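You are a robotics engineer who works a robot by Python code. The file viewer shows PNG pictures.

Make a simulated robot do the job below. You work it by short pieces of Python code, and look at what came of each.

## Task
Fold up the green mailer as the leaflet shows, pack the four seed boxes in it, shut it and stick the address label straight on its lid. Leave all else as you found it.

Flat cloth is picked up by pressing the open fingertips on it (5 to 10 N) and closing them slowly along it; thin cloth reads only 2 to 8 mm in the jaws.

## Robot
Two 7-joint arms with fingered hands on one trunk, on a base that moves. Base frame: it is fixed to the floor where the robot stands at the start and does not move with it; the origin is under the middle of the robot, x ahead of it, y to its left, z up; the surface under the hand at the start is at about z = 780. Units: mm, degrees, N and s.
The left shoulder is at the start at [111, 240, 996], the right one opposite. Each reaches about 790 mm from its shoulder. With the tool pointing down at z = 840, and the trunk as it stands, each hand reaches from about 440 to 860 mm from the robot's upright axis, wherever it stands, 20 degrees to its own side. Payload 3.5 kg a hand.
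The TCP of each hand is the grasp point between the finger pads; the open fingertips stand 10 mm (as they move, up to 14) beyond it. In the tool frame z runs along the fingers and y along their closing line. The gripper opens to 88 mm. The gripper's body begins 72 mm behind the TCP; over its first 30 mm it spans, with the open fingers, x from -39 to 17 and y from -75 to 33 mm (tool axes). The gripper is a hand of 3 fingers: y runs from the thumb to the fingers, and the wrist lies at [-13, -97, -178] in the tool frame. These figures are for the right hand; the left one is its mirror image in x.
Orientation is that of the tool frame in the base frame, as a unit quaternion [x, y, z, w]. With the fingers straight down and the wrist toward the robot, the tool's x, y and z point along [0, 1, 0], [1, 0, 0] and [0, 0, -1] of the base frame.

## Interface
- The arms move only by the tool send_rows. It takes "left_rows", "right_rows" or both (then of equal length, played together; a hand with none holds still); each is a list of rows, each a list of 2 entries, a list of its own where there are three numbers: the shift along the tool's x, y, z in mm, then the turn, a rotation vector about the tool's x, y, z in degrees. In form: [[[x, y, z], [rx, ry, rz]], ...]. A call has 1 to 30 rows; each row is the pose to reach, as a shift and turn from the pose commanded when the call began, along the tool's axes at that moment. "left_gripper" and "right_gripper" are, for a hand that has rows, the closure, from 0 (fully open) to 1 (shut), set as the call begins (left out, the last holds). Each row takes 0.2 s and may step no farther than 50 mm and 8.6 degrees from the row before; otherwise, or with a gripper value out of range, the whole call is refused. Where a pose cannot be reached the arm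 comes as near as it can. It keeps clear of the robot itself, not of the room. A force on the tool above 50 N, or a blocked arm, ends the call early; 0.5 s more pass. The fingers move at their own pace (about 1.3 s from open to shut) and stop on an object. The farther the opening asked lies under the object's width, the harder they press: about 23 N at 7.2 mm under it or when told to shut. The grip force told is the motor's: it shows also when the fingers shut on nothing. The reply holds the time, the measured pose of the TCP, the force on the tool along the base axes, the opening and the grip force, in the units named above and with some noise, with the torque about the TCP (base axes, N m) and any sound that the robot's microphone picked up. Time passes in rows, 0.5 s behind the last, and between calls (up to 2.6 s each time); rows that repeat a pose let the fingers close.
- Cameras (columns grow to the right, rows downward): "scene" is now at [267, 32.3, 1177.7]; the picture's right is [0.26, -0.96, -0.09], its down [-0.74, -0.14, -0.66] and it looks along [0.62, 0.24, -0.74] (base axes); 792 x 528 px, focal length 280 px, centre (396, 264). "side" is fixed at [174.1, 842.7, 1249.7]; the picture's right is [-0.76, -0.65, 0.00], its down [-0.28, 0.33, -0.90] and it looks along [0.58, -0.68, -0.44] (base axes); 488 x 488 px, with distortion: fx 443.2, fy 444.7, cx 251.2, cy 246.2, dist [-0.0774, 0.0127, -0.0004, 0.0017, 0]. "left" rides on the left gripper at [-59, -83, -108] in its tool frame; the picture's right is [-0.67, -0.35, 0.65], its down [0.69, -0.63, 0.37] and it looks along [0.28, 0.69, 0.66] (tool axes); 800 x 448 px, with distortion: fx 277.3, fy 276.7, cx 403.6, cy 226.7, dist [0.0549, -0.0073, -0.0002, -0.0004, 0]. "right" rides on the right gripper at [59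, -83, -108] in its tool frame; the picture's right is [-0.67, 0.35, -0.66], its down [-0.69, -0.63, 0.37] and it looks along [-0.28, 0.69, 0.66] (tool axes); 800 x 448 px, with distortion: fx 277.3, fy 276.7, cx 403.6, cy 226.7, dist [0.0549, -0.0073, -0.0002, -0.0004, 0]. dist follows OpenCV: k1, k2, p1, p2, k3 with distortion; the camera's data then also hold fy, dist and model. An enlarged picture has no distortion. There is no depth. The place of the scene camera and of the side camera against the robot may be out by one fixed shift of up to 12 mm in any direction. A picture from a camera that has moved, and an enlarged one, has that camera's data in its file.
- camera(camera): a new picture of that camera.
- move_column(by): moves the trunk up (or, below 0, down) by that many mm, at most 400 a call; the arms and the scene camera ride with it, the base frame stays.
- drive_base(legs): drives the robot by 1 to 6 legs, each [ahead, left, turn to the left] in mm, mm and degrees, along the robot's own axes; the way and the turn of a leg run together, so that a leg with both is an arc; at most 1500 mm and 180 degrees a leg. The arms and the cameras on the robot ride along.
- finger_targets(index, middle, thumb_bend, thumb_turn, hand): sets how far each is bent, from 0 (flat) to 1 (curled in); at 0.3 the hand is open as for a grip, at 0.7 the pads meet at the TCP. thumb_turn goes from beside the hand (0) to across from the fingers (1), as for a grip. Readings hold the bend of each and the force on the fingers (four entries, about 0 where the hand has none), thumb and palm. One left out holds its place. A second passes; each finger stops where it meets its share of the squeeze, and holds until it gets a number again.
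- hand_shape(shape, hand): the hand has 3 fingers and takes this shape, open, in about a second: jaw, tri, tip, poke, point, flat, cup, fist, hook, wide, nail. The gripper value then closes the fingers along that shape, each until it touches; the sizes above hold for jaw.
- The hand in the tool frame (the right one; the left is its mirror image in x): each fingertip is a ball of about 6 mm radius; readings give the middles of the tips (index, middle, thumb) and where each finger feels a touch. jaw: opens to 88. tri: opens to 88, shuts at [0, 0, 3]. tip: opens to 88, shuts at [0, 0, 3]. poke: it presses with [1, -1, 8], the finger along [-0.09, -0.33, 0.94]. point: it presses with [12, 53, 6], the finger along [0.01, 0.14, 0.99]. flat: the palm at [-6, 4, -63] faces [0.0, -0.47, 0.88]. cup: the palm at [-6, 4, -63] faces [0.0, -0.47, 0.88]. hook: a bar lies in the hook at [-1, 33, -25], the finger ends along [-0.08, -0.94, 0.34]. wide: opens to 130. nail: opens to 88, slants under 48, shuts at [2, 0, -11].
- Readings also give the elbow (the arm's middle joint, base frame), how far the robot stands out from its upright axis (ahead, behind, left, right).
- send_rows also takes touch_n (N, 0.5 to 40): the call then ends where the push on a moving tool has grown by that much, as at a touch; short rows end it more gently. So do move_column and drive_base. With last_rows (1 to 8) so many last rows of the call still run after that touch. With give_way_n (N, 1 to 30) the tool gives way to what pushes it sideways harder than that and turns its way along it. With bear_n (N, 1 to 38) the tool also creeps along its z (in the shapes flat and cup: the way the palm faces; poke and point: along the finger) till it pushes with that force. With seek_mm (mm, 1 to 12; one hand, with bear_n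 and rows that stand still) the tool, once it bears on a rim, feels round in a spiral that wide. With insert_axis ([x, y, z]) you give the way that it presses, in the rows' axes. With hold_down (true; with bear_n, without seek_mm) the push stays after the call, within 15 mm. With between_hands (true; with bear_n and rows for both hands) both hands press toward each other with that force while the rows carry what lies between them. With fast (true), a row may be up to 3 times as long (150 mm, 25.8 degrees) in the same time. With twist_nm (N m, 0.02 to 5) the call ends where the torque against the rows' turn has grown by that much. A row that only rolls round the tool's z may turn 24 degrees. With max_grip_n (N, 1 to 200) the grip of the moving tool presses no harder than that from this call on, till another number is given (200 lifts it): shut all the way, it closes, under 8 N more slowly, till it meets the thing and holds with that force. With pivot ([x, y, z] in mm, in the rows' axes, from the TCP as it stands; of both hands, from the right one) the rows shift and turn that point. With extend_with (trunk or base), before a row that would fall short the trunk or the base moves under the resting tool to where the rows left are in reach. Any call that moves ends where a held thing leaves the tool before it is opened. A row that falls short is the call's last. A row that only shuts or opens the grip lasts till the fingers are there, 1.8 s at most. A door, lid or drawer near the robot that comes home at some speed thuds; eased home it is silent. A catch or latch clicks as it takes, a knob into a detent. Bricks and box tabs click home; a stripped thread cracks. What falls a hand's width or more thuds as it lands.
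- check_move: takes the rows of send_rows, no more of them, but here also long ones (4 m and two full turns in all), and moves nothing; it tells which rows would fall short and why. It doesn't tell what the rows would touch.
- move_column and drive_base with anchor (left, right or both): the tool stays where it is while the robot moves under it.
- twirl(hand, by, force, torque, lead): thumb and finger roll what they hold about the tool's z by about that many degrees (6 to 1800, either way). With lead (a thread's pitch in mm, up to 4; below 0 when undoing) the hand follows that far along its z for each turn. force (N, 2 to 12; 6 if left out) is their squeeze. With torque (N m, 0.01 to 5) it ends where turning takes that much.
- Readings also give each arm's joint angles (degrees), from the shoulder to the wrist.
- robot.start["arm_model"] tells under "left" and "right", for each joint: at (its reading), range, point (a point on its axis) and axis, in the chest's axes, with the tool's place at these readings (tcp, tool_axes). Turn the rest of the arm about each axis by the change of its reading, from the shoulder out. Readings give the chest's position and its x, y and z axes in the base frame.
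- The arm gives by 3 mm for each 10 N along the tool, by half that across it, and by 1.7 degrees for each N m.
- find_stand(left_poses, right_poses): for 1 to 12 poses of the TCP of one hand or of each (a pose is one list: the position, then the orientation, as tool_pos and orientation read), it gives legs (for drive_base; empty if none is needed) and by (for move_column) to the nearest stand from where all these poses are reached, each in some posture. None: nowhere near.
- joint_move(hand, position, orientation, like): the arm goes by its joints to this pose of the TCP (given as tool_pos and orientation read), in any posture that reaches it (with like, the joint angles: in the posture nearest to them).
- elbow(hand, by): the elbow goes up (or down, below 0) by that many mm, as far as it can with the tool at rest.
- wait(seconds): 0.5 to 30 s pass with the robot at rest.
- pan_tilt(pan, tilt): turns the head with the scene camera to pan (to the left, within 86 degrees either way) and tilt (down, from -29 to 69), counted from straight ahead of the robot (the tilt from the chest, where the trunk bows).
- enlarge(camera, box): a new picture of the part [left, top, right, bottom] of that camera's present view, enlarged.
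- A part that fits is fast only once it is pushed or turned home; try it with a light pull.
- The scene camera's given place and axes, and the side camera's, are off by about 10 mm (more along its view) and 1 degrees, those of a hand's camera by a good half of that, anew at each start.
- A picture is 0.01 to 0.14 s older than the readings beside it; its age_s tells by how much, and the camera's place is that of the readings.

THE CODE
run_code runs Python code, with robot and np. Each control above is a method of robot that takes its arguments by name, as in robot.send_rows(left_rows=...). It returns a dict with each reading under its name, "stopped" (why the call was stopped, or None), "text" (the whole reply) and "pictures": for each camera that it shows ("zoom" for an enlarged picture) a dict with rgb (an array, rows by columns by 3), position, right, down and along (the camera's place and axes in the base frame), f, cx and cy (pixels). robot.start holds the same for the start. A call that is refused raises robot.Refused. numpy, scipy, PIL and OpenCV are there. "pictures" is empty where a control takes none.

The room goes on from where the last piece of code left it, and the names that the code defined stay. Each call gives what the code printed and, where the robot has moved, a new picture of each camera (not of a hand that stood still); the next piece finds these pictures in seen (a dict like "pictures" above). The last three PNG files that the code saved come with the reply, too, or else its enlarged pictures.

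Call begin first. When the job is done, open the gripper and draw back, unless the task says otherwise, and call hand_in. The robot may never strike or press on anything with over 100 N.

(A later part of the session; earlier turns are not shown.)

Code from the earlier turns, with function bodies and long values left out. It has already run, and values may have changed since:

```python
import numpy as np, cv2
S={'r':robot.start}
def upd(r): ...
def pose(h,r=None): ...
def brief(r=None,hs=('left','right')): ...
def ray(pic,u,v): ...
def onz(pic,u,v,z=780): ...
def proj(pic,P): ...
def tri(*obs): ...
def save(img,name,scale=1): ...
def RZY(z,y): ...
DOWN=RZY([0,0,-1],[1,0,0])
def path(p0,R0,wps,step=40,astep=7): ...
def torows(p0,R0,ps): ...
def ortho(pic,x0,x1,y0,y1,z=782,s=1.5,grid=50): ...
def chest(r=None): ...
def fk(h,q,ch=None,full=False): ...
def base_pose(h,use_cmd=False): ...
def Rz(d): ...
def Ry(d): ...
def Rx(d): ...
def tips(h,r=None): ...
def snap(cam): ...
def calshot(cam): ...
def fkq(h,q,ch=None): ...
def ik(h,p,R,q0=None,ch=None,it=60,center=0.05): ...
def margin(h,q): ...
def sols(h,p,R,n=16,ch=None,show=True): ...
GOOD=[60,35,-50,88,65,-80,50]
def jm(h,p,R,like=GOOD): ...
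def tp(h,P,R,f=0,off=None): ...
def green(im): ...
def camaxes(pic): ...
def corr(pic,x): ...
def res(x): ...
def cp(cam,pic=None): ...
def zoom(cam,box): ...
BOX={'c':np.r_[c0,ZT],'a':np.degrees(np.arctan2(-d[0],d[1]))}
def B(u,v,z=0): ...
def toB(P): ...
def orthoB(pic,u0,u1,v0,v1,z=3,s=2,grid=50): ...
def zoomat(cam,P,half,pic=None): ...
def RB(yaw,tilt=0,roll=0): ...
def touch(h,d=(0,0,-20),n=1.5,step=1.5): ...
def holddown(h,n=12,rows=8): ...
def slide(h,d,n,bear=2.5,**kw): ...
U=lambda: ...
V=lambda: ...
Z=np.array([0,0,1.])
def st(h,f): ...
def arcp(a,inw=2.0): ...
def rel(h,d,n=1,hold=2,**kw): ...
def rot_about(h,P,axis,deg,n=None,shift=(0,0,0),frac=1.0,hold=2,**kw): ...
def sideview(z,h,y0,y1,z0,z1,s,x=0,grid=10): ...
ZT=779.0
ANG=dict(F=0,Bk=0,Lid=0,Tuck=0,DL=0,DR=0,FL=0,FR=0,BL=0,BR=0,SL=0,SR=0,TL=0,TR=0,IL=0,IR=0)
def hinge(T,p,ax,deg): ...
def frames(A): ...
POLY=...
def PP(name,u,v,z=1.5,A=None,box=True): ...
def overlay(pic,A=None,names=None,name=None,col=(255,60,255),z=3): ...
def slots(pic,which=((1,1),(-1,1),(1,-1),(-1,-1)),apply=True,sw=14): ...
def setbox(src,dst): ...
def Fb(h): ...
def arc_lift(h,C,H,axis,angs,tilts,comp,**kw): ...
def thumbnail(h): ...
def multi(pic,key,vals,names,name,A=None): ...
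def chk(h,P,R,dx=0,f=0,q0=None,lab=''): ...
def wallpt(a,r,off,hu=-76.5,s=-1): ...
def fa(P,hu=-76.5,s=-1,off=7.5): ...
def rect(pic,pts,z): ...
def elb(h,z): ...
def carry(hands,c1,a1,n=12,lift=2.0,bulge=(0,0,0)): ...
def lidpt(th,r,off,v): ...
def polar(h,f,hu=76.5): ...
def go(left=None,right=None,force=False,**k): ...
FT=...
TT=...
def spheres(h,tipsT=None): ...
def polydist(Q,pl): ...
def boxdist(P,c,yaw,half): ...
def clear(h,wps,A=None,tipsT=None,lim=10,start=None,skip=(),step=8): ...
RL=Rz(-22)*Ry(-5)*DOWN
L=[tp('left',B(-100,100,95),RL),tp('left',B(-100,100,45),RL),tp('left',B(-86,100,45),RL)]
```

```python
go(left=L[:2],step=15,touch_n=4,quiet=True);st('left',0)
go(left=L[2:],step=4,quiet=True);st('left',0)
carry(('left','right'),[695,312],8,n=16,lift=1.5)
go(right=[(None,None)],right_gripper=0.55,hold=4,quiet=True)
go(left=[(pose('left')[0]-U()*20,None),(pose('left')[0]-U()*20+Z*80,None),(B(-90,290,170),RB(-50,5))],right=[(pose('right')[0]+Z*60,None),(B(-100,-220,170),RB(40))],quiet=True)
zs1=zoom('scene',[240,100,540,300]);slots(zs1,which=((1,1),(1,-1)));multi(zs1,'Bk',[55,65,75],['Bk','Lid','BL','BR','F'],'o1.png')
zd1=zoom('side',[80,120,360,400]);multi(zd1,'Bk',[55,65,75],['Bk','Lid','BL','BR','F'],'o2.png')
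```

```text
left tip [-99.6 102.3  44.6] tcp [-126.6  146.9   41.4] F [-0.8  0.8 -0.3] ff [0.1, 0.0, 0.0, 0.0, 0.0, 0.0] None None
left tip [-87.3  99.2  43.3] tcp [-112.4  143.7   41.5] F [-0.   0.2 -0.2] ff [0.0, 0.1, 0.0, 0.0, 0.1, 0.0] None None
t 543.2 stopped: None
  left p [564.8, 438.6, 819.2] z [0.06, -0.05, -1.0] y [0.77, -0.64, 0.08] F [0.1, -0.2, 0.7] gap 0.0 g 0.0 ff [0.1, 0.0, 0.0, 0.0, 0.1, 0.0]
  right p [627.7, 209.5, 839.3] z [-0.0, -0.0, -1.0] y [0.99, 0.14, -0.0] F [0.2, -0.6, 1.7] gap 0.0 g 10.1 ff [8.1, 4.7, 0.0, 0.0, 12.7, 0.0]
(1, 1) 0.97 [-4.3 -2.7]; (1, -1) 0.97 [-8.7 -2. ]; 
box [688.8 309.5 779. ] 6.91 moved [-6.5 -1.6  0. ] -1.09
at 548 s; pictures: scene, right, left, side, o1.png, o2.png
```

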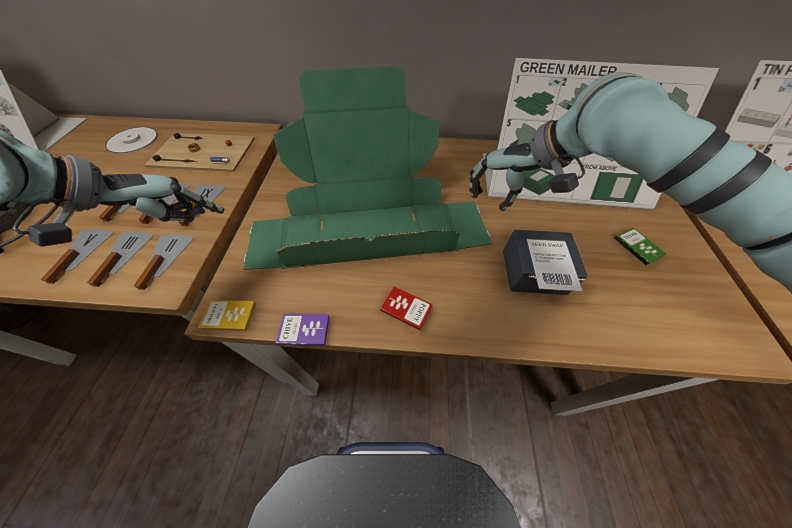

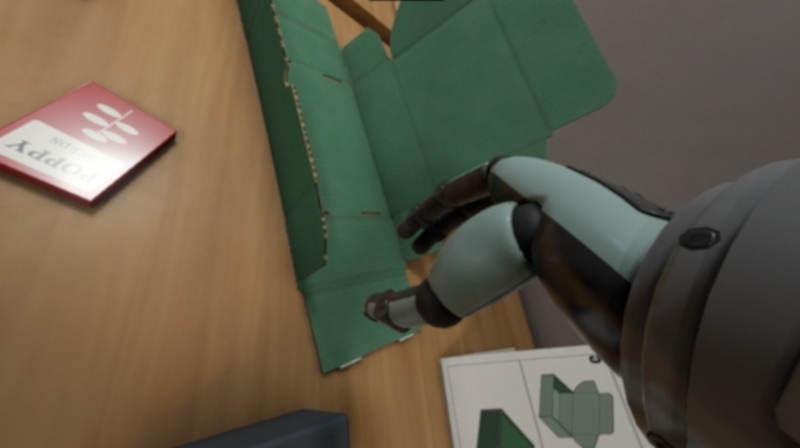

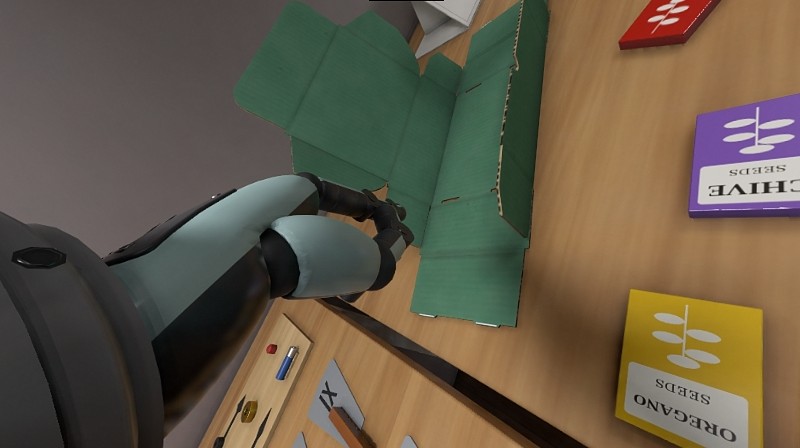

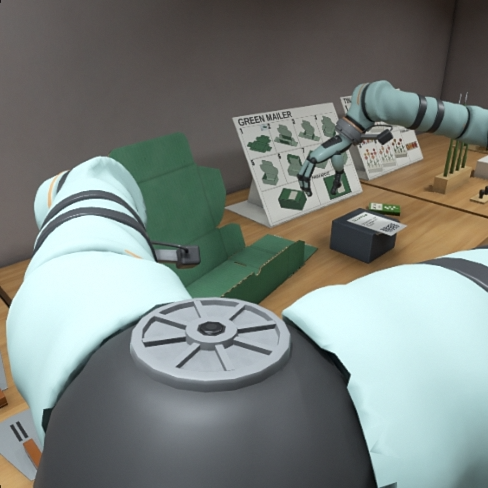

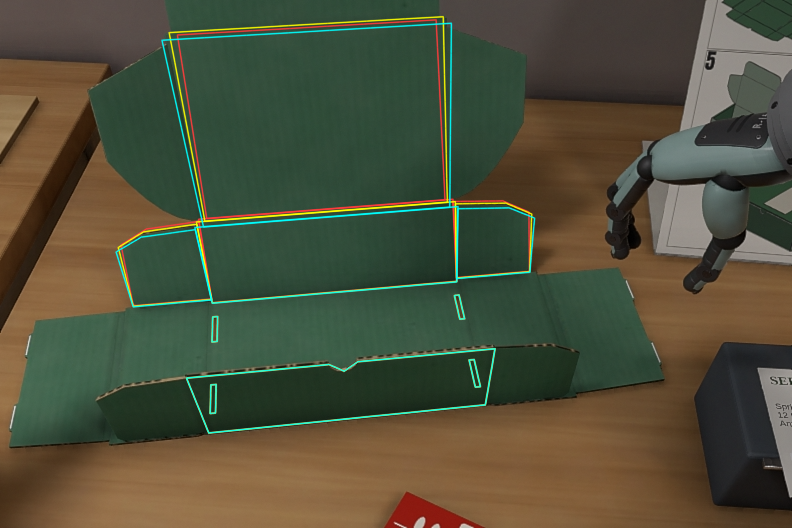

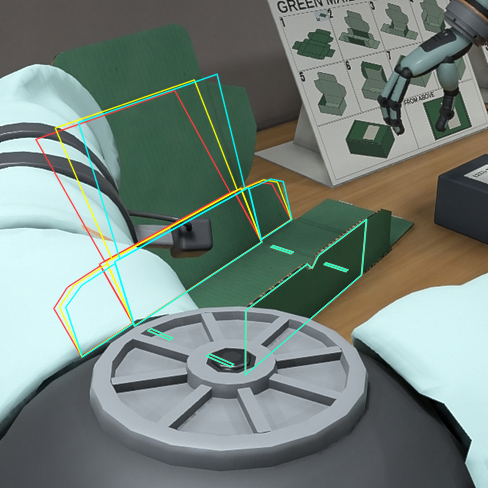

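```python
ANG.update(F=88,Bk=64,Lid=3,DL=8)
upd(robot.hand_shape(shape='flat',hand='left'));upd(robot.hand_shape(shape='poke',hand='right'))
go(left=[([560,620,1000],RB(-75,10))],right=[([560,100,980],RB(50,5))],quiet=True)
r=upd(robot.drive_base(legs=[[135,20,0]]));r=upd(robot.move_column(by=-15));print(r['robot x, y, heading'],r['chest position'],r['left_fingertips'],r['right_fingertips'])
THUMB=np.array(S['r']['left_fingertips'][2])
RR=RB(72,16);HOLD=tp('right',B(-5,-192,9),RR)
PLAN=[(64,3,215,125,-78,18),(75,9,230,105,-82,7),(88,16,255,80,-88,7),(100,22,270,65,-90,7),(115,22,275,60,-90,7),(131,22,275,60,-90,7)]
q=S['r']['left_joint angles']
for w,l,uu,vv,yaw,off in PLAN:
    A={**ANG,'Bk':w,'Lid':l};P=B(*PP('Lid',uu,vv,-off,A));wp=tp('left',P,RB(yaw,14),off=THUMB)
    q=chk('left',P,RB(yaw,14),0,2,q0=q,lab=w);clear('left',[wp],A,start=wp);clear('right',[HOLD],A,start=HOLD,skip=('SR','TR','IR'))
chk('right',B(-5,-192,9),RR,0,0,q0=S['r']['right_joint angles'])
```

```text
[194.8, 286.0, -0.3] [222.4, 285.2, 1108.2] [[-10.0, 81.0, -20.7], [9.0, 89.1, -17.4], [-33.6, 47.0, -40.5]] [[2.3, -1.1, 2.3], [-7.1, -2.5, -38.4], [5.0, -2.8, -33.7]]
64 [ 61.  33.  -9.  50. 110. -95. -40.] err 0 mg 48 elb [526. 629. 972.] wr [813. 630. 997.] cam [755. 578. 933.]
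  clear left {'DL': (4.8, 'th1', '1/1')}
  clear right {'table': (3.0, 'idx3', '1/1'), 'disp': (-0.5, 'cam', '1/1')}
75 [  57.   34.   -8.   66.  113. -101.  -28.] err 0 mg 51 elb [512. 638. 956.] wr [ 788.  606. 1029.] cam [727. 558. 964.]
  clear left {'Lid': (-0.6, 'th3', '1/1'), 'DL': (-1.8, 'th1', '1/1')}
  clear right {'table': (3.0, 'idx3', '1/1'), 'disp': (-0.5, 'cam', '1/1')}
88 [  55.   37.  -13.   79.  119. -101.  -20.] err 0 mg 45 elb [503. 655. 957.] wr [ 760.  574. 1056.] cam [694. 533. 992.]
  clear left {'Lid': (0.5, 'th3', '1/1'), 'DL': (3.4, 'th2', '1/1')}
  clear right {'table': (3.0, 'idx3', '1/1'), 'disp': (-0.5, 'cam', '1/1')}
100 [ 50.  42. -18.  94. 120. -95. -15.] err 0 mg 44 elb [481. 681. 950.] wr [ 714.  552. 1058.] cam [647. 513. 994.]
  clear left {'Lid': (0.5, 'th3', '1/1'), 'DL': (9.3, 'th1', '1/1')}
  clear right {'table': (3.0, 'idx3', '1/1'), 'disp': (-0.5, 'cam', '1/1')}
115 [ 43.  46. -21. 106. 116. -87. -14.] err 0 mg 38 elb [452. 703. 939.] wr [ 668.  541. 1038.] cam [600. 503. 973.]
  clear left {'Lid': (0.5, 'th3', '1/1')}
  clear right {'table': (3.0, 'idx3', '1/1'), 'disp': (-0.5, 'cam', '1/1')}
131 [ 36.  47. -23. 113. 110. -80. -16.] err 0 mg 31 elb [418. 717. 923.] wr [ 629.  537. 1000.] cam [561. 498. 935.]
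  clear left {'Lid': (0.5, 'th3', '1/1')}
  clear right {'DR': (5.7, 'idx1', '1/1'), 'table': (3.0, 'idx3', '1/1'), 'disp': (-0.5, 'cam', '1/1')}
 [ 39.  45. -26.  88. 117. -76. -38.] err 0 mg 47 elb [ 430. -136.  922.] wr [694. -24. 935.] cam [630.  22. 871.]
at 555 s; pictures: scene, right, left, side
```

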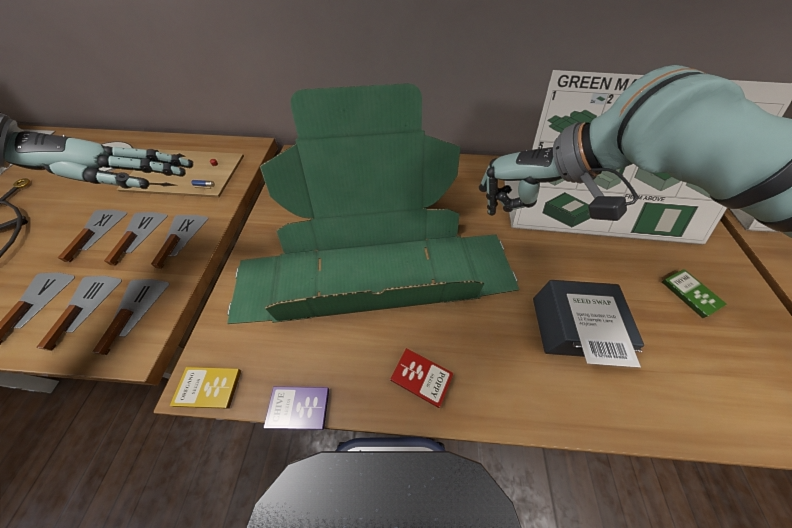

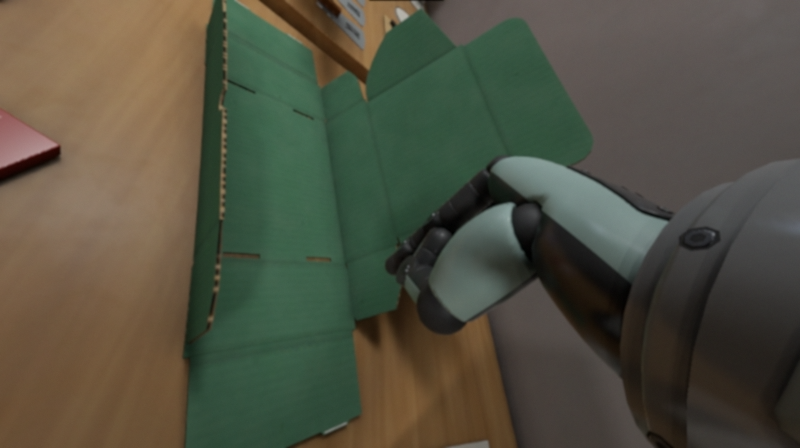

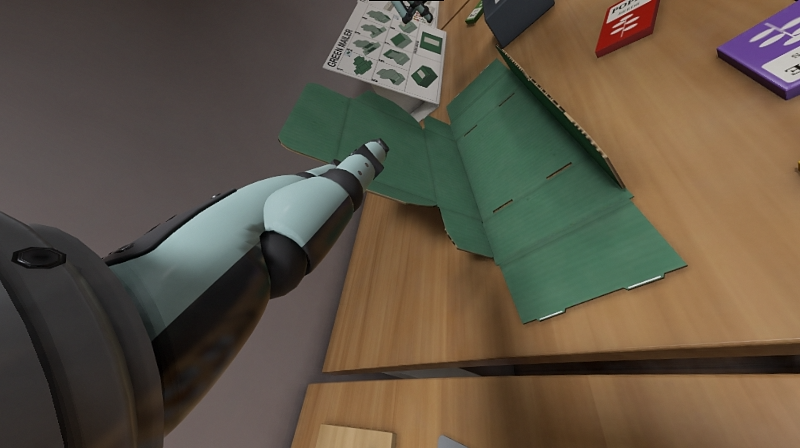

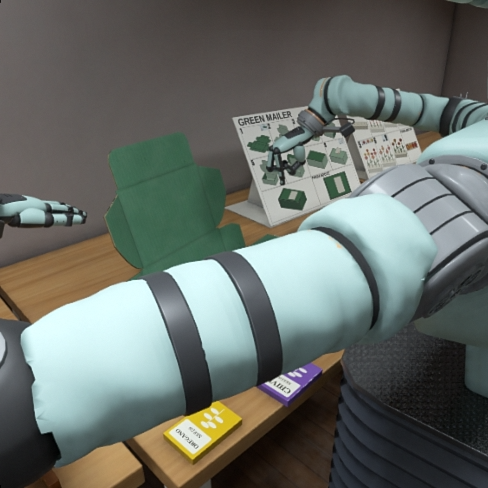

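```python
import inspect
print(BOX, ANG)
print(THUMB, GOOD)
print(POLY)
brief(S['r']) if True else None
```

```text
{'c': array([688.8, 309.5, 779. ]), 'a': np.float64(6.910857830103486)} {'F': 88, 'Bk': 64, 'Lid': 3, 'Tuck': 0, 'DL': 8, 'DR': 0, 'FL': 0, 'FR': 0, 'BL': 0, 'BR': 0, 'SL': 0, 'SR': 0, 'TL': 0, 'TR': 0, 'IL': 0, 'IR': 0}
[-33.6  47.  -40.5] [60, 35, -50, 88, 65, -80, 50]
{'floor': [(-76.5, -121), (-76.5, 121), (76.5, 121), (76.5, -121)], 'F': [(-76.5, -117.5), (-153, -117.5), (-153, -11), (-143, 0), (-153, 11), (-153, 117.5), (-76.5, 117.5)], 'Bk': [(76.5, -117.5), (153, -117.5), (153, 117.5), (76.5, 117.5)], 'Lid': [(153, -110), (302, -110), (302, 110), (153, 110)], 'Tuck': [(302, -104.5), (355, -104.5), (368, -99), (373, -86), (373, 86), (368, 99), (355, 104.5), (302, 104.5)], 'DL': [(155, 110), (160, 131), (175, 149), (195, 165), (218, 177), (272, 177), (296, 110)], 'FL': [(-80, 117.5), (-80, 190), (-136, 190), (-148, 165), (-151, 117.5)], 'BL': [(80, 117.5), (80, 190), (136, 190), (148, 165), (151, 117.5)], 'SL': [(-78, 121), (-78, 197.5), (78, 197.5), (78, 121)], 'TL': [(-73.5, 197.5), (-73.5, 204), (73.5, 204), (73.5, 197.5)], 'IL': [(-73.5, 204), (-71, 279), (71, 279), (73.5, 204)], 'DR': [(155, -110), (160, -131), (175, -149), (195, -165), (218, -177), (272, -177), (296, -110)], 'FR': [(-80, -117.5), (-80, -190), (-136, -190), (-148, -165), (-151, -117.5)], 'BR': [(80, -117.5), (80, -190), (136, -190), (148, -165), (151, -117.5)], 'SR': [(-78, -121), (-78, -197.5), (78, -197.5), (78, -121)], 'TR': [(-73.5, -197.5), (-73.5, -204), (73.5, -204), (73.5, -197.5)], 'IR': [(-73.5, -204), (-71, -279), (71, -279), (73.5, -204)]}
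t 554.7 stopped: None
  left p [692.8, 639.2, 984.6] z [0.07, -0.16, -0.98] y [0.36, -0.91, 0.18] F [0.2, -0.4, -0.2] gap 0.0 g 0.0 ff [0.0, 0.1, 0.0, 0.0, 0.1, 0.0]
  right p [693.6, 121.0, 963.6] z [0.06, 0.07, -1.0] y [0.55, 0.83, 0.09] F [-0.1, -0.7, 0.1] gap 0.0 g 0.1 ff [0.0, 0.0, 0.0, 0.0, 0.1, 0.0]
at 555 s; pictures: none, as the robot has not moved
```

```python
import dis
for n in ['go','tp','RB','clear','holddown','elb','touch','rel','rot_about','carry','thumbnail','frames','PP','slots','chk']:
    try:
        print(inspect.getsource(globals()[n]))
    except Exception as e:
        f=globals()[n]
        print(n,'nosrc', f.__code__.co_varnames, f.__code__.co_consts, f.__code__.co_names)
p=snap('scene') if 'snap' in globals() else None
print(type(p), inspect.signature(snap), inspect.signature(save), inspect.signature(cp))
```

```text
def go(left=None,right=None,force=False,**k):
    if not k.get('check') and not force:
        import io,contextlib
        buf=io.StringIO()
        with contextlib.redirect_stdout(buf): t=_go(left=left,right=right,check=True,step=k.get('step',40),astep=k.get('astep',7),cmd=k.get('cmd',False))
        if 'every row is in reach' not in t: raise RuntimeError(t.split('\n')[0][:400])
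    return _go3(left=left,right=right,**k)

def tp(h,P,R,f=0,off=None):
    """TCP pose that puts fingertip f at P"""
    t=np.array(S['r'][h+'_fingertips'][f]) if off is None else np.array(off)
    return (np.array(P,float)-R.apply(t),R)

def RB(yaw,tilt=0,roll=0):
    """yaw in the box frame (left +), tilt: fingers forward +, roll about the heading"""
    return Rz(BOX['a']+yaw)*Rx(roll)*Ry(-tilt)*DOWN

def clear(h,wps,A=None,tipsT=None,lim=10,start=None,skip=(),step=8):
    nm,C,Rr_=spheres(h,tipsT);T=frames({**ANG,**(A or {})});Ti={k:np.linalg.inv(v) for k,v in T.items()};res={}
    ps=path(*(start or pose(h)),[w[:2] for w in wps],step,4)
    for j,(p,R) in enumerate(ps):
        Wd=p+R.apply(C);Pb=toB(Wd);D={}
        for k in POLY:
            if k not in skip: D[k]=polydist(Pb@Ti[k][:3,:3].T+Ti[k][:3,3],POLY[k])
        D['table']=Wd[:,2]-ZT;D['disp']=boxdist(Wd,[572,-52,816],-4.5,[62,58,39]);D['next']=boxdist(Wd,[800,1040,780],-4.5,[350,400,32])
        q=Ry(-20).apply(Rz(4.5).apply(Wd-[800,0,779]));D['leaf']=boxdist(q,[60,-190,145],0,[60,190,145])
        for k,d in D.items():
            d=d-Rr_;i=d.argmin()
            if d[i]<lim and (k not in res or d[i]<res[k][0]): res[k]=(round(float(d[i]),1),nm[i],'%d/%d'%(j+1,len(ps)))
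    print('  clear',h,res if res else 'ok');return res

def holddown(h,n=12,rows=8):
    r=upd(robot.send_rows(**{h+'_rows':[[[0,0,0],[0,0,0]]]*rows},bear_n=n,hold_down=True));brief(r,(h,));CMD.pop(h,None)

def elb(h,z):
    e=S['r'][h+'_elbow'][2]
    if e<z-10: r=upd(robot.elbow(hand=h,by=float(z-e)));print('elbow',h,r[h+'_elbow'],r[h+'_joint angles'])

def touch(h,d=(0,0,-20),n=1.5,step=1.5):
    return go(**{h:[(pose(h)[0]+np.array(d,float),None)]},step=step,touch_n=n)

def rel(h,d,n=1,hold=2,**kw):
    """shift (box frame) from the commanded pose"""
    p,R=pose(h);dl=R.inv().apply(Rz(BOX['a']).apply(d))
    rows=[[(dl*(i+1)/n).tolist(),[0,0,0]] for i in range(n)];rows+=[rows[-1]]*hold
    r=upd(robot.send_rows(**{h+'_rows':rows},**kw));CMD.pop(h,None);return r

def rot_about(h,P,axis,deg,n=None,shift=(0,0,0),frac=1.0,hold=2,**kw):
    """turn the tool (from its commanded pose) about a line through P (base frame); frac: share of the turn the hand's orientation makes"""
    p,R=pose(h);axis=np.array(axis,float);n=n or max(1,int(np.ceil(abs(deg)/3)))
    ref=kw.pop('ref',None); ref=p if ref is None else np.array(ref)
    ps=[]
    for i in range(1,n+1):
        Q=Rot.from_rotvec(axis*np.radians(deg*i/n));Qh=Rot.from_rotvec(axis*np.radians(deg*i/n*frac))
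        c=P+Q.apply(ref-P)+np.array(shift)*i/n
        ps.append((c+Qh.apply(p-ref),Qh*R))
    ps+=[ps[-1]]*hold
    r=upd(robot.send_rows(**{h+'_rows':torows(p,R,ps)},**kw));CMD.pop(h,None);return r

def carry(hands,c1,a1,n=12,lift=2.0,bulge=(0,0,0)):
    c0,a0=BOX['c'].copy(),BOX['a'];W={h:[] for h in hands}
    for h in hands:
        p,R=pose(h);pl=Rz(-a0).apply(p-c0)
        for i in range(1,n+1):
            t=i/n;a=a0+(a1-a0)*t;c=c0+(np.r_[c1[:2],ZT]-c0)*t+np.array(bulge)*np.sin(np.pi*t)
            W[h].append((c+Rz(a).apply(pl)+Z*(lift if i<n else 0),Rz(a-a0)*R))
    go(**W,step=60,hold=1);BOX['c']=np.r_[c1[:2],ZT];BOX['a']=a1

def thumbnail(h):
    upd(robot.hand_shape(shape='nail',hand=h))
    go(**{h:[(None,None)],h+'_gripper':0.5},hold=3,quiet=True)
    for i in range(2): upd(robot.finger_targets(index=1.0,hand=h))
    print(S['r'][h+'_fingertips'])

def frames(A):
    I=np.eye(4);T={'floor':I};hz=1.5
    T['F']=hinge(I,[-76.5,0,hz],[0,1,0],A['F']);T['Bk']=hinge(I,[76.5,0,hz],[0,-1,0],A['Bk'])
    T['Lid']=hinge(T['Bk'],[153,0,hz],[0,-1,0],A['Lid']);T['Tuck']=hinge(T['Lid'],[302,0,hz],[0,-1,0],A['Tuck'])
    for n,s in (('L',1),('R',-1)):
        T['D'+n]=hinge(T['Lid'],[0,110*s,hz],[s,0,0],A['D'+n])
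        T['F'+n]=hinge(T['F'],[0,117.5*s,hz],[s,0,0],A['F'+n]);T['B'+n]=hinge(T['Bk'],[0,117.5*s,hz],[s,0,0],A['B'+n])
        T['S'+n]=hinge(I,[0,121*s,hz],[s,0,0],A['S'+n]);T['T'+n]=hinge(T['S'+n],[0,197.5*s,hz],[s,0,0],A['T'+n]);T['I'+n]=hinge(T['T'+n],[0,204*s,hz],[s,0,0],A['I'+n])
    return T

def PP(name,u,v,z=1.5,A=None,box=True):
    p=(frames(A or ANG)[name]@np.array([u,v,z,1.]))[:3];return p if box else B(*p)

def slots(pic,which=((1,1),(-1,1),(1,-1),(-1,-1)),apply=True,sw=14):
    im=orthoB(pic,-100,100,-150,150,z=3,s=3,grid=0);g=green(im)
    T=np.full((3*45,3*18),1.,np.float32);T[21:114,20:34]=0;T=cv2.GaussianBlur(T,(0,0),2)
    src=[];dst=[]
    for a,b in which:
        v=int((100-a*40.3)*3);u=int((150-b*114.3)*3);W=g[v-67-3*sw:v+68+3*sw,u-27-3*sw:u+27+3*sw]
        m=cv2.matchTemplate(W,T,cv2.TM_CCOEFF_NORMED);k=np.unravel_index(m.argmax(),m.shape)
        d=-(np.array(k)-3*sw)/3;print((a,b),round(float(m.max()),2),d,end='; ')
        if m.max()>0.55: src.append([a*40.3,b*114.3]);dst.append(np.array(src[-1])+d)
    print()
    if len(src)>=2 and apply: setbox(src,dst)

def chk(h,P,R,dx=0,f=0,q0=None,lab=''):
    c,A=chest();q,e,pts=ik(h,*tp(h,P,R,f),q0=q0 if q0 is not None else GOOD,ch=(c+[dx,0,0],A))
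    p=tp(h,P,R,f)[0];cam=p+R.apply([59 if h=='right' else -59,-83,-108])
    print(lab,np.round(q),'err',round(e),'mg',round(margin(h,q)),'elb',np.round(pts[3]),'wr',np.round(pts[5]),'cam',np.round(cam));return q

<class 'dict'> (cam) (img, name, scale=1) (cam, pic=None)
at 555 s; pictures: none, as the robot has not moved
```

```python
p=snap('scene'); overlay(p,name='a.png')
p2=snap('side'); overlay(p2,name='b.png')
```

```text
at 555 s; pictures: a.png, b.png
```

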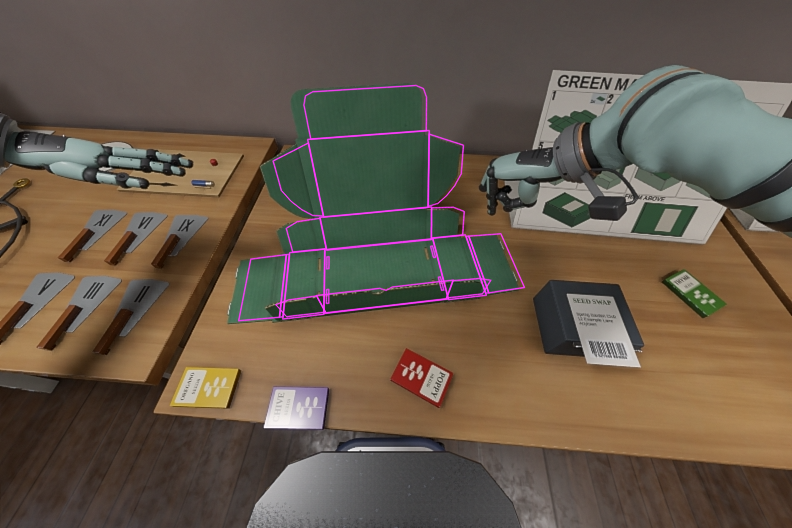

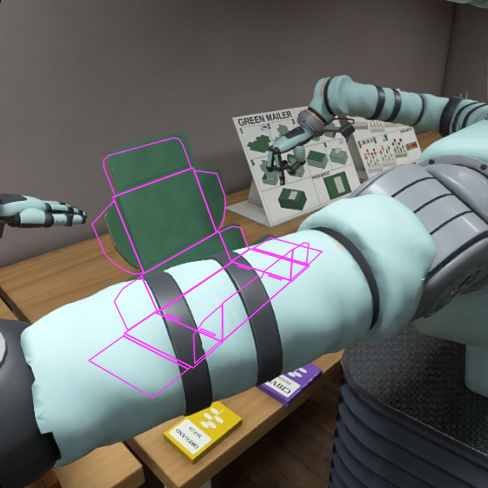

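```python
print(S['r']['right_elbow'],S['r']['left_elbow'])
for (u,v,yaw,tilt) in [(-5,-192,72,16),(10,-190,80,12),(10,-190,85,14),(15,-185,85,12),(10,-180,90,14),(0,-170,80,14)]:
    R=RB(yaw,tilt);print(u,v,yaw,tilt)
    chk('right',B(u,v,9),R)
    w=tp('right',B(u,v,9),R)
    for wall,lid in ((64,3),(100,22),(131,22)):
        clear('right',[w],A={'Bk':wall,'Lid':lid},start=w,skip=('SR','TR','IR','floor'),lim=15)
```

```text
[450.8, -197.0, 1085.3] [378.1, 807.8, 1076.8]
-5 -192 72 16
 [ 40.  45. -26.  88. 117. -75. -38.] err 0 mg 47 elb [ 431. -138.  924.] wr [694. -24. 935.] cam [630.  22. 871.]
  clear right {'table': (3.0, 'idx3', '1/1'), 'disp': (-0.5, 'cam', '1/1')}
  clear right {'table': (3.0, 'idx3', '1/1'), 'disp': (-0.5, 'cam', '1/1')}
  clear right {'DR': (5.7, 'idx1', '1/1'), 'BR': (12.8, 'mid1', '1/1'), 'table': (3.0, 'idx3', '1/1'), 'disp': (-0.5, 'cam', '1/1')}
10 -190 80 12
 [ 46.  41. -27.  79. 120. -87. -40.] err 0 mg 44 elb [ 462. -112.  930.] wr [729. -10. 944.] cam [659.  22. 879.]
  clear right {'table': (3.0, 'idx3', '1/1'), 'disp': (11.8, 'cam', '1/1')}
  clear right {'table': (3.0, 'idx3', '1/1'), 'disp': (11.8, 'cam', '1/1')}
  clear right {'DR': (9.4, 'idx1', '1/1'), 'BR': (-1.9, 'mid1', '1/1'), 'table': (3.0, 'idx3', '1/1'), 'disp': (11.8, 'cam', '1/1')}
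10 -190 85 14
 [ 47.  38. -24.  75. 124. -95. -43.] err 0 mg 40 elb [467. -99. 925.] wr [741. -14. 940.] cam [668.  14. 875.]
  clear right {'table': (3.0, 'idx3', '1/1'), 'disp': (13.0, 'cam', '1/1')}
  clear right {'table': (3.0, 'idx3', '1/1'), 'disp': (13.0, 'cam', '1/1')}
  clear right {'DR': (10.5, 'idx1', '1/1'), 'BR': (-0.1, 'mid1', '1/1'), 'table': (3.0, 'idx3', '1/1'), 'disp': (13.0, 'cam', '1/1')}
15 -185 85 12
 [ 49.  38. -26.  75. 122. -94. -42.] err 0 mg 42 elb [474. -96. 930.] wr [745.  -3. 944.] cam [673.  23. 879.]
  clear right {'table': (3.0, 'idx3', '1/1')}
  clear right {'table': (3.0, 'idx3', '1/1')}
  clear right {'DR': (8.9, 'idx1', '1/1'), 'BR': (-7.0, 'mid1', '1/1'), 'table': (3.0, 'idx3', '1/1')}
10 -180 90 14
 [  49.   36.  -24.   72.  126. -100.  -45.] err 0 mg 38 elb [478. -87. 927.] wr [752.  -2. 940.] cam [677.  20. 875.]
  clear right {'table': (3.0, 'idx3', '1/1')}
  clear right {'table': (3.0, 'idx3', '1/1')}
  clear right {'DR': (3.3, 'idx1', '1/1'), 'BR': (-1.0, 'mid1', '1/1'), 'table': (3.0, 'idx3', '1/1')}
0 -170 80 14
 [ 45.  41. -28.  83. 119. -84. -40.] err 0 mg 45 elb [ 455. -114.  925.] wr [717.   4. 940.] cam [647.  38. 875.]
  clear right {'table': (3.0, 'idx3', '1/1'), 'disp': (12.4, 'cam', '1/1')}
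  clear right {'table': (3.0, 'idx3', '1/1'), 'disp': (12.4, 'cam', '1/1')}
  clear right {'DR': (-8.6, 'idx1', '1/1'), 'BR': (5.8, 'mid1', '1/1'), 'table': (3.0, 'idx3', '1/1'), 'disp': (12.4, 'cam', '1/1')}
at 555 s; pictures: none, as the robot has not moved
```

```python
for (u,v,yaw,tilt) in [(-3,-191,86,13),(-5,-190,88,13),(0,-190,84,13)]:
    R=RB(yaw,tilt);print(u,v,yaw,tilt)
    w=tp('right',B(u,v,9),R)
    clear('right',[w],A={'Bk':131,'Lid':22},start=w,skip=('SR','TR','IR','floor'),lim=15)
RR=RB(85,13);HOLD=tp('right',B(-3,-190,9),RR)
w=[(HOLD[0]+Z*70,RR)]
clear('right',w)
go(right=w,step=25)
print(S['r']['right_elbow'],S['r']['right_joint angles'])
```

```text
-3 -191 86 13
  clear right {'DR': (2.7, 'idx1', '1/1'), 'BR': (12.4, 'mid1', '1/1'), 'table': (3.0, 'idx3', '1/1'), 'disp': (7.6, 'cam', '1/1')}
-5 -190 88 13
  clear right {'DR': (0.7, 'idx1', '1/1'), 'BR': (14.5, 'mid1', '1/1'), 'table': (3.0, 'idx3', '1/1'), 'disp': (8.7, 'cam', '1/1')}
0 -190 84 13
  clear right {'DR': (3.6, 'idx1', '1/1'), 'BR': (8.8, 'mid1', '1/1'), 'table': (3.0, 'idx3', '1/1'), 'disp': (7.4, 'cam', '1/1')}
  clear right ok
t 556.4 stopped: None
  right p [711.4, 122.6, 858.8] z [-0.01, 0.23, -0.97] y [-0.03, 0.97, 0.23] F [-0.4, 0.2, -0.4] gap 0.0 g 0.2 ff [0.0, 0.0, 0.1, 0.1, 0.0, 0.0]
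[472.1, -153.0, 999.7] [55.4, 54.7, -39.1, 87.3, 135.5, -82.2, -40.5]
at 556 s; pictures: scene, right, side
```

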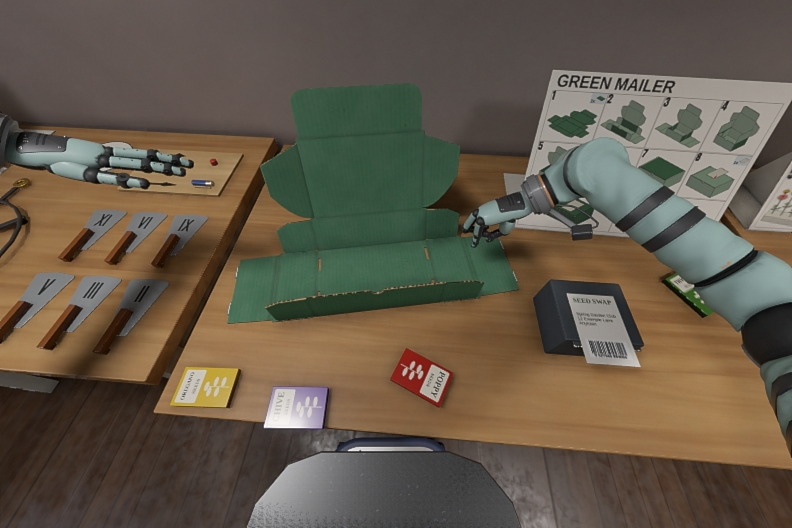

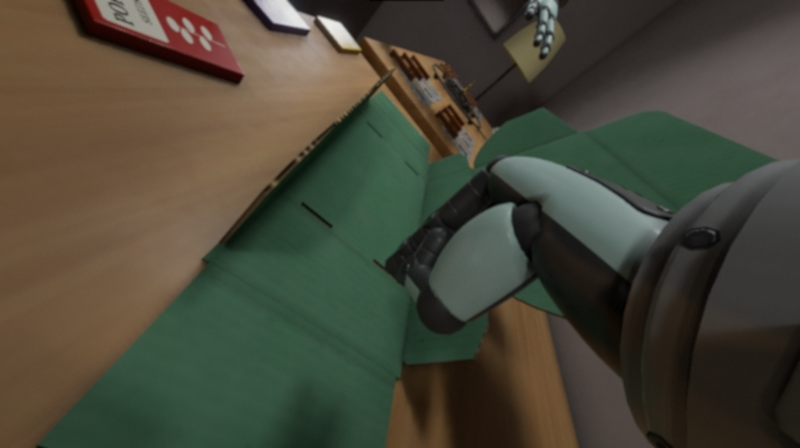

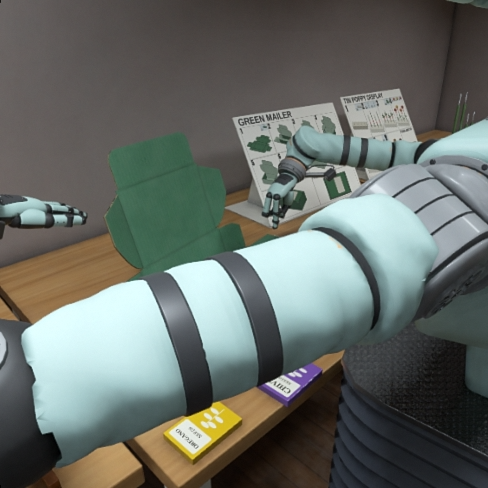

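```python
elb('right',1070)
go(right=[(HOLD[0]+Z*12,RR)],step=10,touch_n=4)
print(S['r']['right_elbow'])
elb('right',1020)
touch('right',(0,0,-20),2)
st('right',0)
holddown('right',22)
st('right',0);print(S['r']['right_elbow'])
p=cp('scene',snap('scene'));slots(p);overlay(p,name='a.png')
```

```text
elbow right [487.1, -165.7, 1064.0] [70.1, 64.0, -65.3, 88.1, 148.9, -65.4, -55.1]
t 560.0 stopped: None
  right p [711.1, 120.7, 802.9] z [-0.01, 0.23, -0.97] y [-0.04, 0.97, 0.23] F [-0.4, 0.6, 0.4] gap 0.0 g 0.1 ff [0.1, 0.0, 0.0, 0.0, 0.0, 0.0]
[490.0, -152.9, 1035.5]
t 562.7 stopped: stopped in row 11 (right hand): the force on the tool changed by as much as was asked; the commanded pose now lies on the row's line, as far along as the tool got
  right p [711.5, 120.4, 790.6] z [-0.01, 0.23, -0.97] y [-0.04, 0.97, 0.23] F [0.3, -0.5, 2.4] gap 0.0 g 0.1 ff [2.7, 0.0, 0.1, 0.0, 0.1, 0.1]
    right off target [ 0.4 -0.3  7.7] 0.1 deg; joints [64.5, 58.3, -66.3, 81.2, 147.0, -63.6, -63.4]
right tip [  -2.6 -190.9    9.1] tcp [  -0.2 -190.5   11.6] F [ 0.2 -0.5  2.4] ff [2.7, 0.0, 0.1, 0.0, 0.1, 0.1] [[4.7, 1.7, 8.8], None, None] stopped in row 11 (right hand): the force on the tool change
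t 564.6 stopped: None
  right p [711.7, 119.9, 789.9] z [-0.01, 0.23, -0.97] y [-0.04, 0.97, 0.23] F [-5.2, -1.3, 22.1] gap 0.0 g 0.1 ff [21.4, 0.1, 0.0, 0.2, 0.0, 0.1]
right tip [  -1.7 -190.4    9.1] tcp [  -0.1 -191.    10.9] F [-5.3 -0.7 22.1] ff [21.4, 0.1, 0.0, 0.2, 0.0, 0.1] [[3.8, 3.7, 8.1], None, None] None
[488.9, -150.3, 1026.5]
(1, 1) 0.91 [0.3 0. ]; (-1, 1) 0.33 [7. 0.]; (1, -1) 0.89 [0.7 0.7]; (-1, -1) 0.3 [13.3  1. ]; 
box [689.3 309.9 779. ] 6.99 moved [0.5 0.3 0. ] 0.08
at 565 s; pictures: scene, right, side, a.png
```

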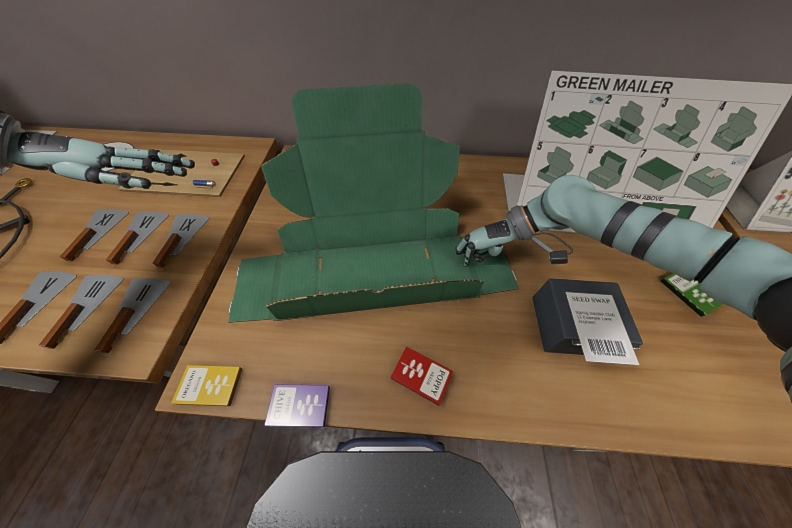

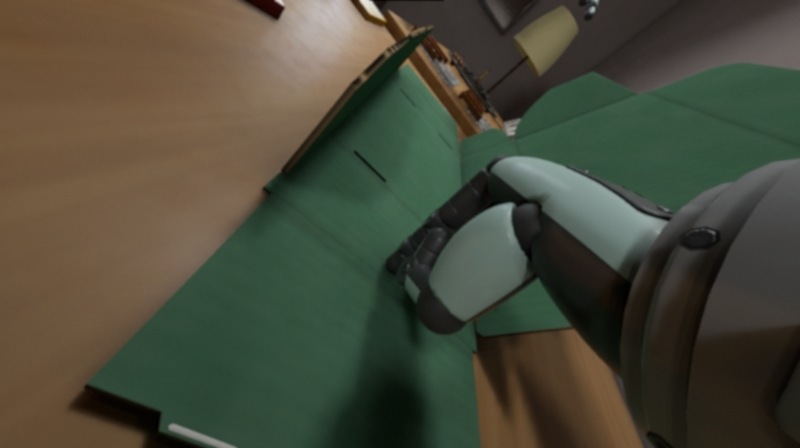

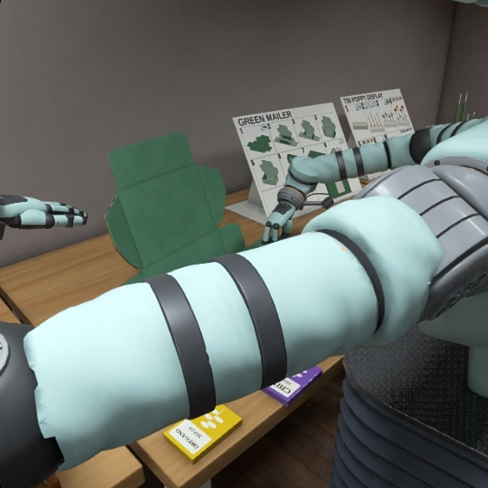

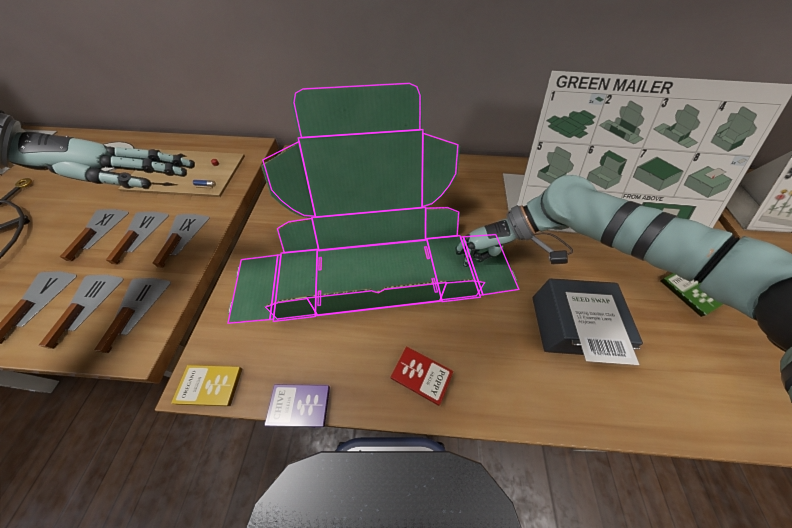

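```python
print(PLAN, S['r']['left_fingertips'])
def pw(e,extra=0):
    wall,lid,u,v,yaw,off=e
    A={**ANG,'Bk':wall,'Lid':lid}
    return tp('left',B(*PP('Lid',u,v,-off-extra,A)),RB(yaw,14),off=THUMB)
w0=pw(PLAN[0],10)
print(toB(w0[0]),toB(pose('left')[0]))
mid=(w0[0]+V()*100+Z*30,w0[1])
w=[mid,w0]
clear('left',w)
go(left=w,step=20,check=True)
```

```text
[(64, 3, 215, 125, -78, 18), (75, 9, 230, 105, -82, 7), (88, 16, 255, 80, -88, 7), (100, 22, 270, 65, -90, 7), (115, 22, 275, 60, -90, 7), (131, 22, 275, 60, -90, 7)] [[-10.0, 81.0, -20.7], [9.0, 89.1, -17.4], [-33.6, 47.0, -40.5]]
[186.8 167.   65.1] [ 43.8 328.3 206.5]
  clear left ok
every row is in reach
at 565 s; pictures: scene, side
```

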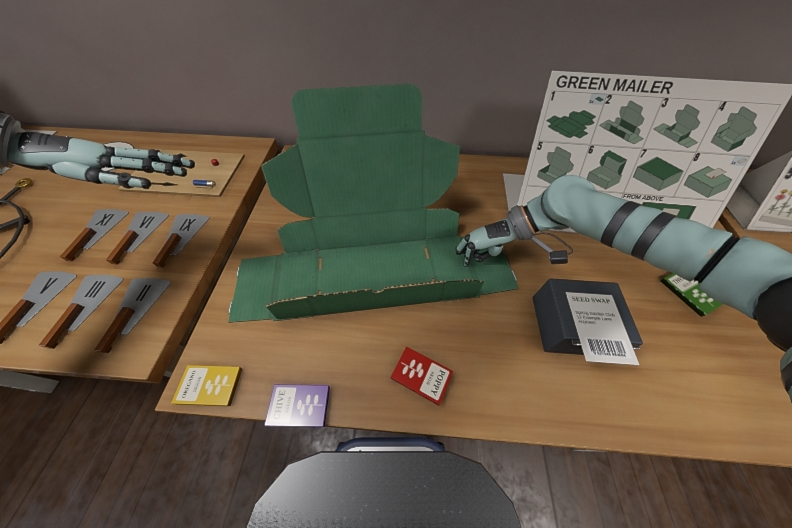

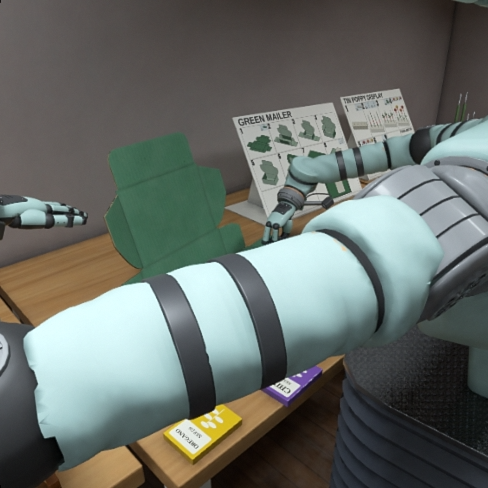

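```python
go(left=w,step=20,touch_n=5)
st('left',2);print(S['r']['left_elbow'])
if not S['r']['stopped']:
    for e in PLAN[1:3]:
        go(left=[pw(e)],step=8,hold=2,quiet=True);st('left',2);st('right',0)
p=cp('scene',snap('scene'));slots(p,which=((1,1),(1,-1)),apply=False);overlay(p,A={'Bk':88,'Lid':16},name='a.png')
```

```text
t 577.7 stopped: None
  left p [855.8, 498.5, 842.5] z [0.08, -0.22, -0.97] y [0.32, -0.92, 0.23] F [0.3, -0.6, 0.6] gap 0.0 g 0.1 ff [0.0, 0.1, 0.0, 0.0, 0.1, 0.1]
left tip [162.8 124.5 113.8] tcp [188.3 166.9  63.5] F [ 0.2 -0.6  0.6] ff [0.0, 0.1, 0.0, 0.0, 0.1, 0.1] None None
[533.5, 643.5, 998.9]
left tip [114.4 103.7 152.4] tcp [141.6 145.5 101.4] F [0.2 0.4 0.9] ff [0.1, 0.1, 0.0, 0.0, 0.1, 0.0] None None
right tip [  -1.2 -190.2    8.2] tcp [  -0.6 -193.6   10.1] F [-5. -5. 23.] ff [22.4, 0.0, 0.1, 0.1, 0.0, 0.1] [[3.8, 5.5, 9.0], None, None] None
left tip [ 62.8  79.3 176.9] tcp [ 95.6 117.5 127.8] F [ 1.1 -0.6  0.1] ff [0.0, 0.0, 0.0, 0.0, 0.5, 0.0] [None, None, [-40.6, 48.6, -33.7]] None
right tip [  -1.1 -190.1    8.2] tcp [  -0.5 -193.6   10.1] F [-5.3 -3.9 22.5] ff [22.5, 0.0, 0.1, 0.1, 0.0, 0.1] [[4.1, 6.5, 8.9], None, None] None
(1, 1) 0.91 [0.3 0. ]; (1, -1) 0.88 [0.7 0.7];
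at 583 s; pictures: scene, left, side, a.png
```

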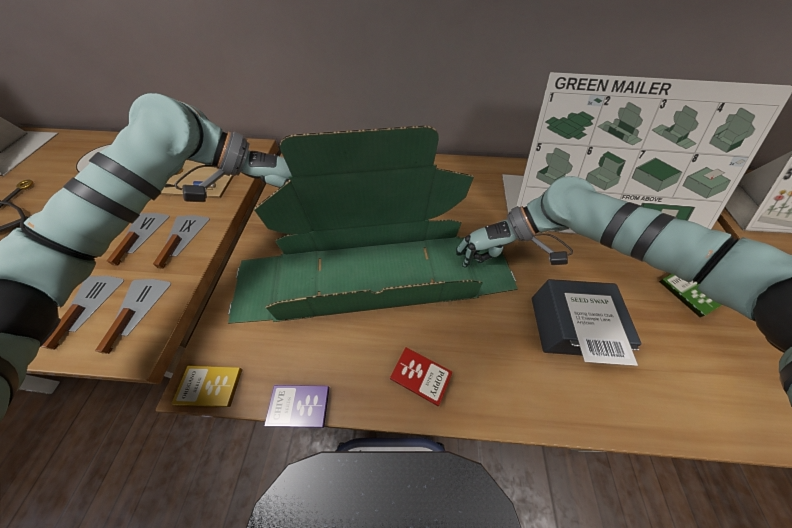

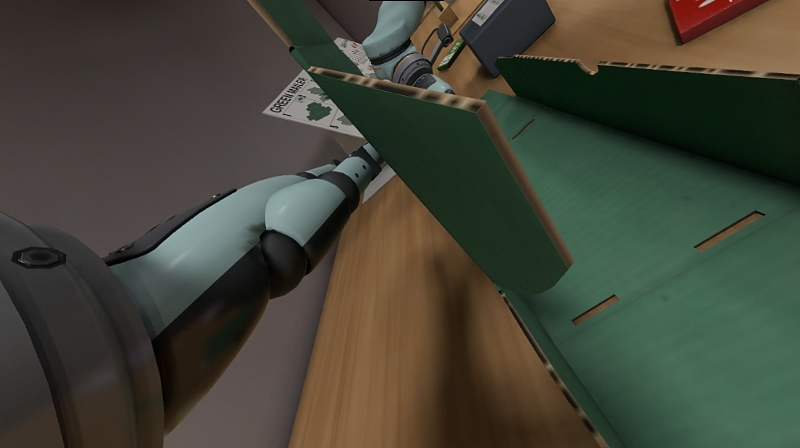

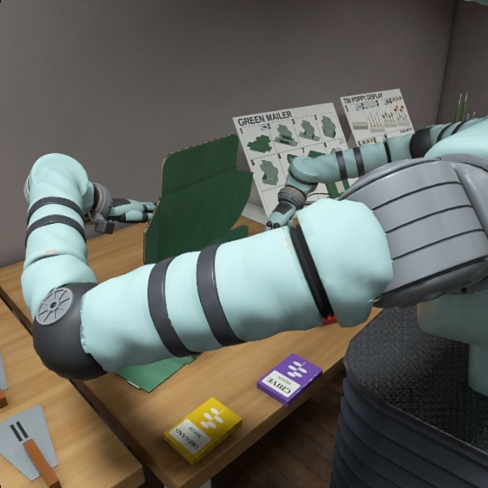

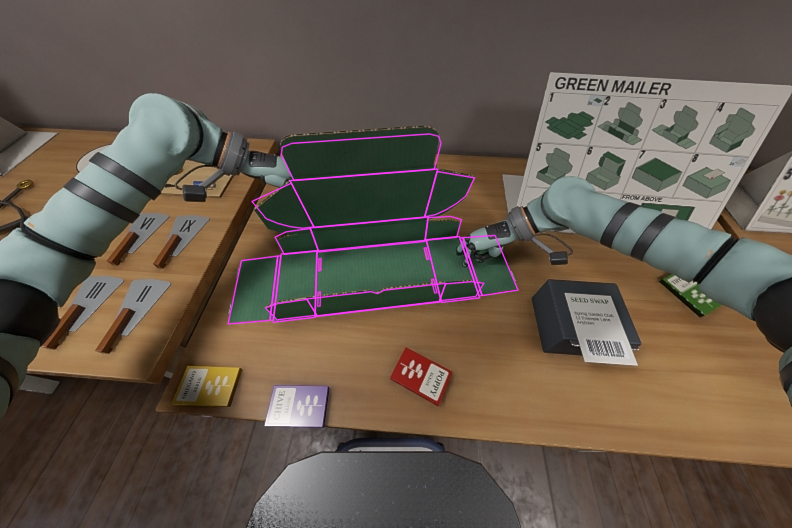

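```python
for e in PLAN[3:5]:
    go(left=[pw(e)],step=8,hold=2,quiet=True);st('left',2);st('right',0)
p=cp('scene',snap('scene'));slots(p,which=((1,1),(1,-1)),apply=False)
pl=cp('left',snap('left'))
multi(pl,'Bk',[105,115,125],['BL','Bk'],'a.png')
ps=zoomat('scene',B(50,0,80),90)
overlay(ps,A={'Bk':115,'Lid':22},name='b.png')
```

```text
left tip [  5.2  63.6 180.4] tcp [ 40.9  99.  130. ] F [ 0.7 -0.4  0.5] ff [0.0, 0.0, 0.0, 0.0, 0.8, 0.0] [None, None, [-41.9, 48.0, -33.6]] None
right tip [  -1.  -190.     8.2] tcp [  -0.5 -193.5   10.1] F [-5.  -4.6 22.5] ff [22.5, 0.1, 0.1, 0.0, 0.1, 0.0] [[4.1, 5.4, 8.9], None, None] None
left tip [-38.   61.2 160.8] tcp [ -4.6  97.6 109.8] F [ 0.5 -0.8  0.3] ff [0.1, 0.0, 0.1, 0.0, 0.9, 0.0] [None, None, [-40.0, 48.7, -34.0]] None
right tip [  -0.9 -189.9    8.2] tcp [  -0.4 -193.4   10.1] F [-4.2 -4.1 22.8] ff [22.3, 0.0, 0.0, 0.1, 0.0, 0.0] [[3.7, 6.4, 8.9], None, None] None
(1, 1) 0.49 [-3.7  0.3]; (1, -1) 0.47 [-2.7  0.7];
at 588 s; pictures: scene, left, side, a.png, b.png
```

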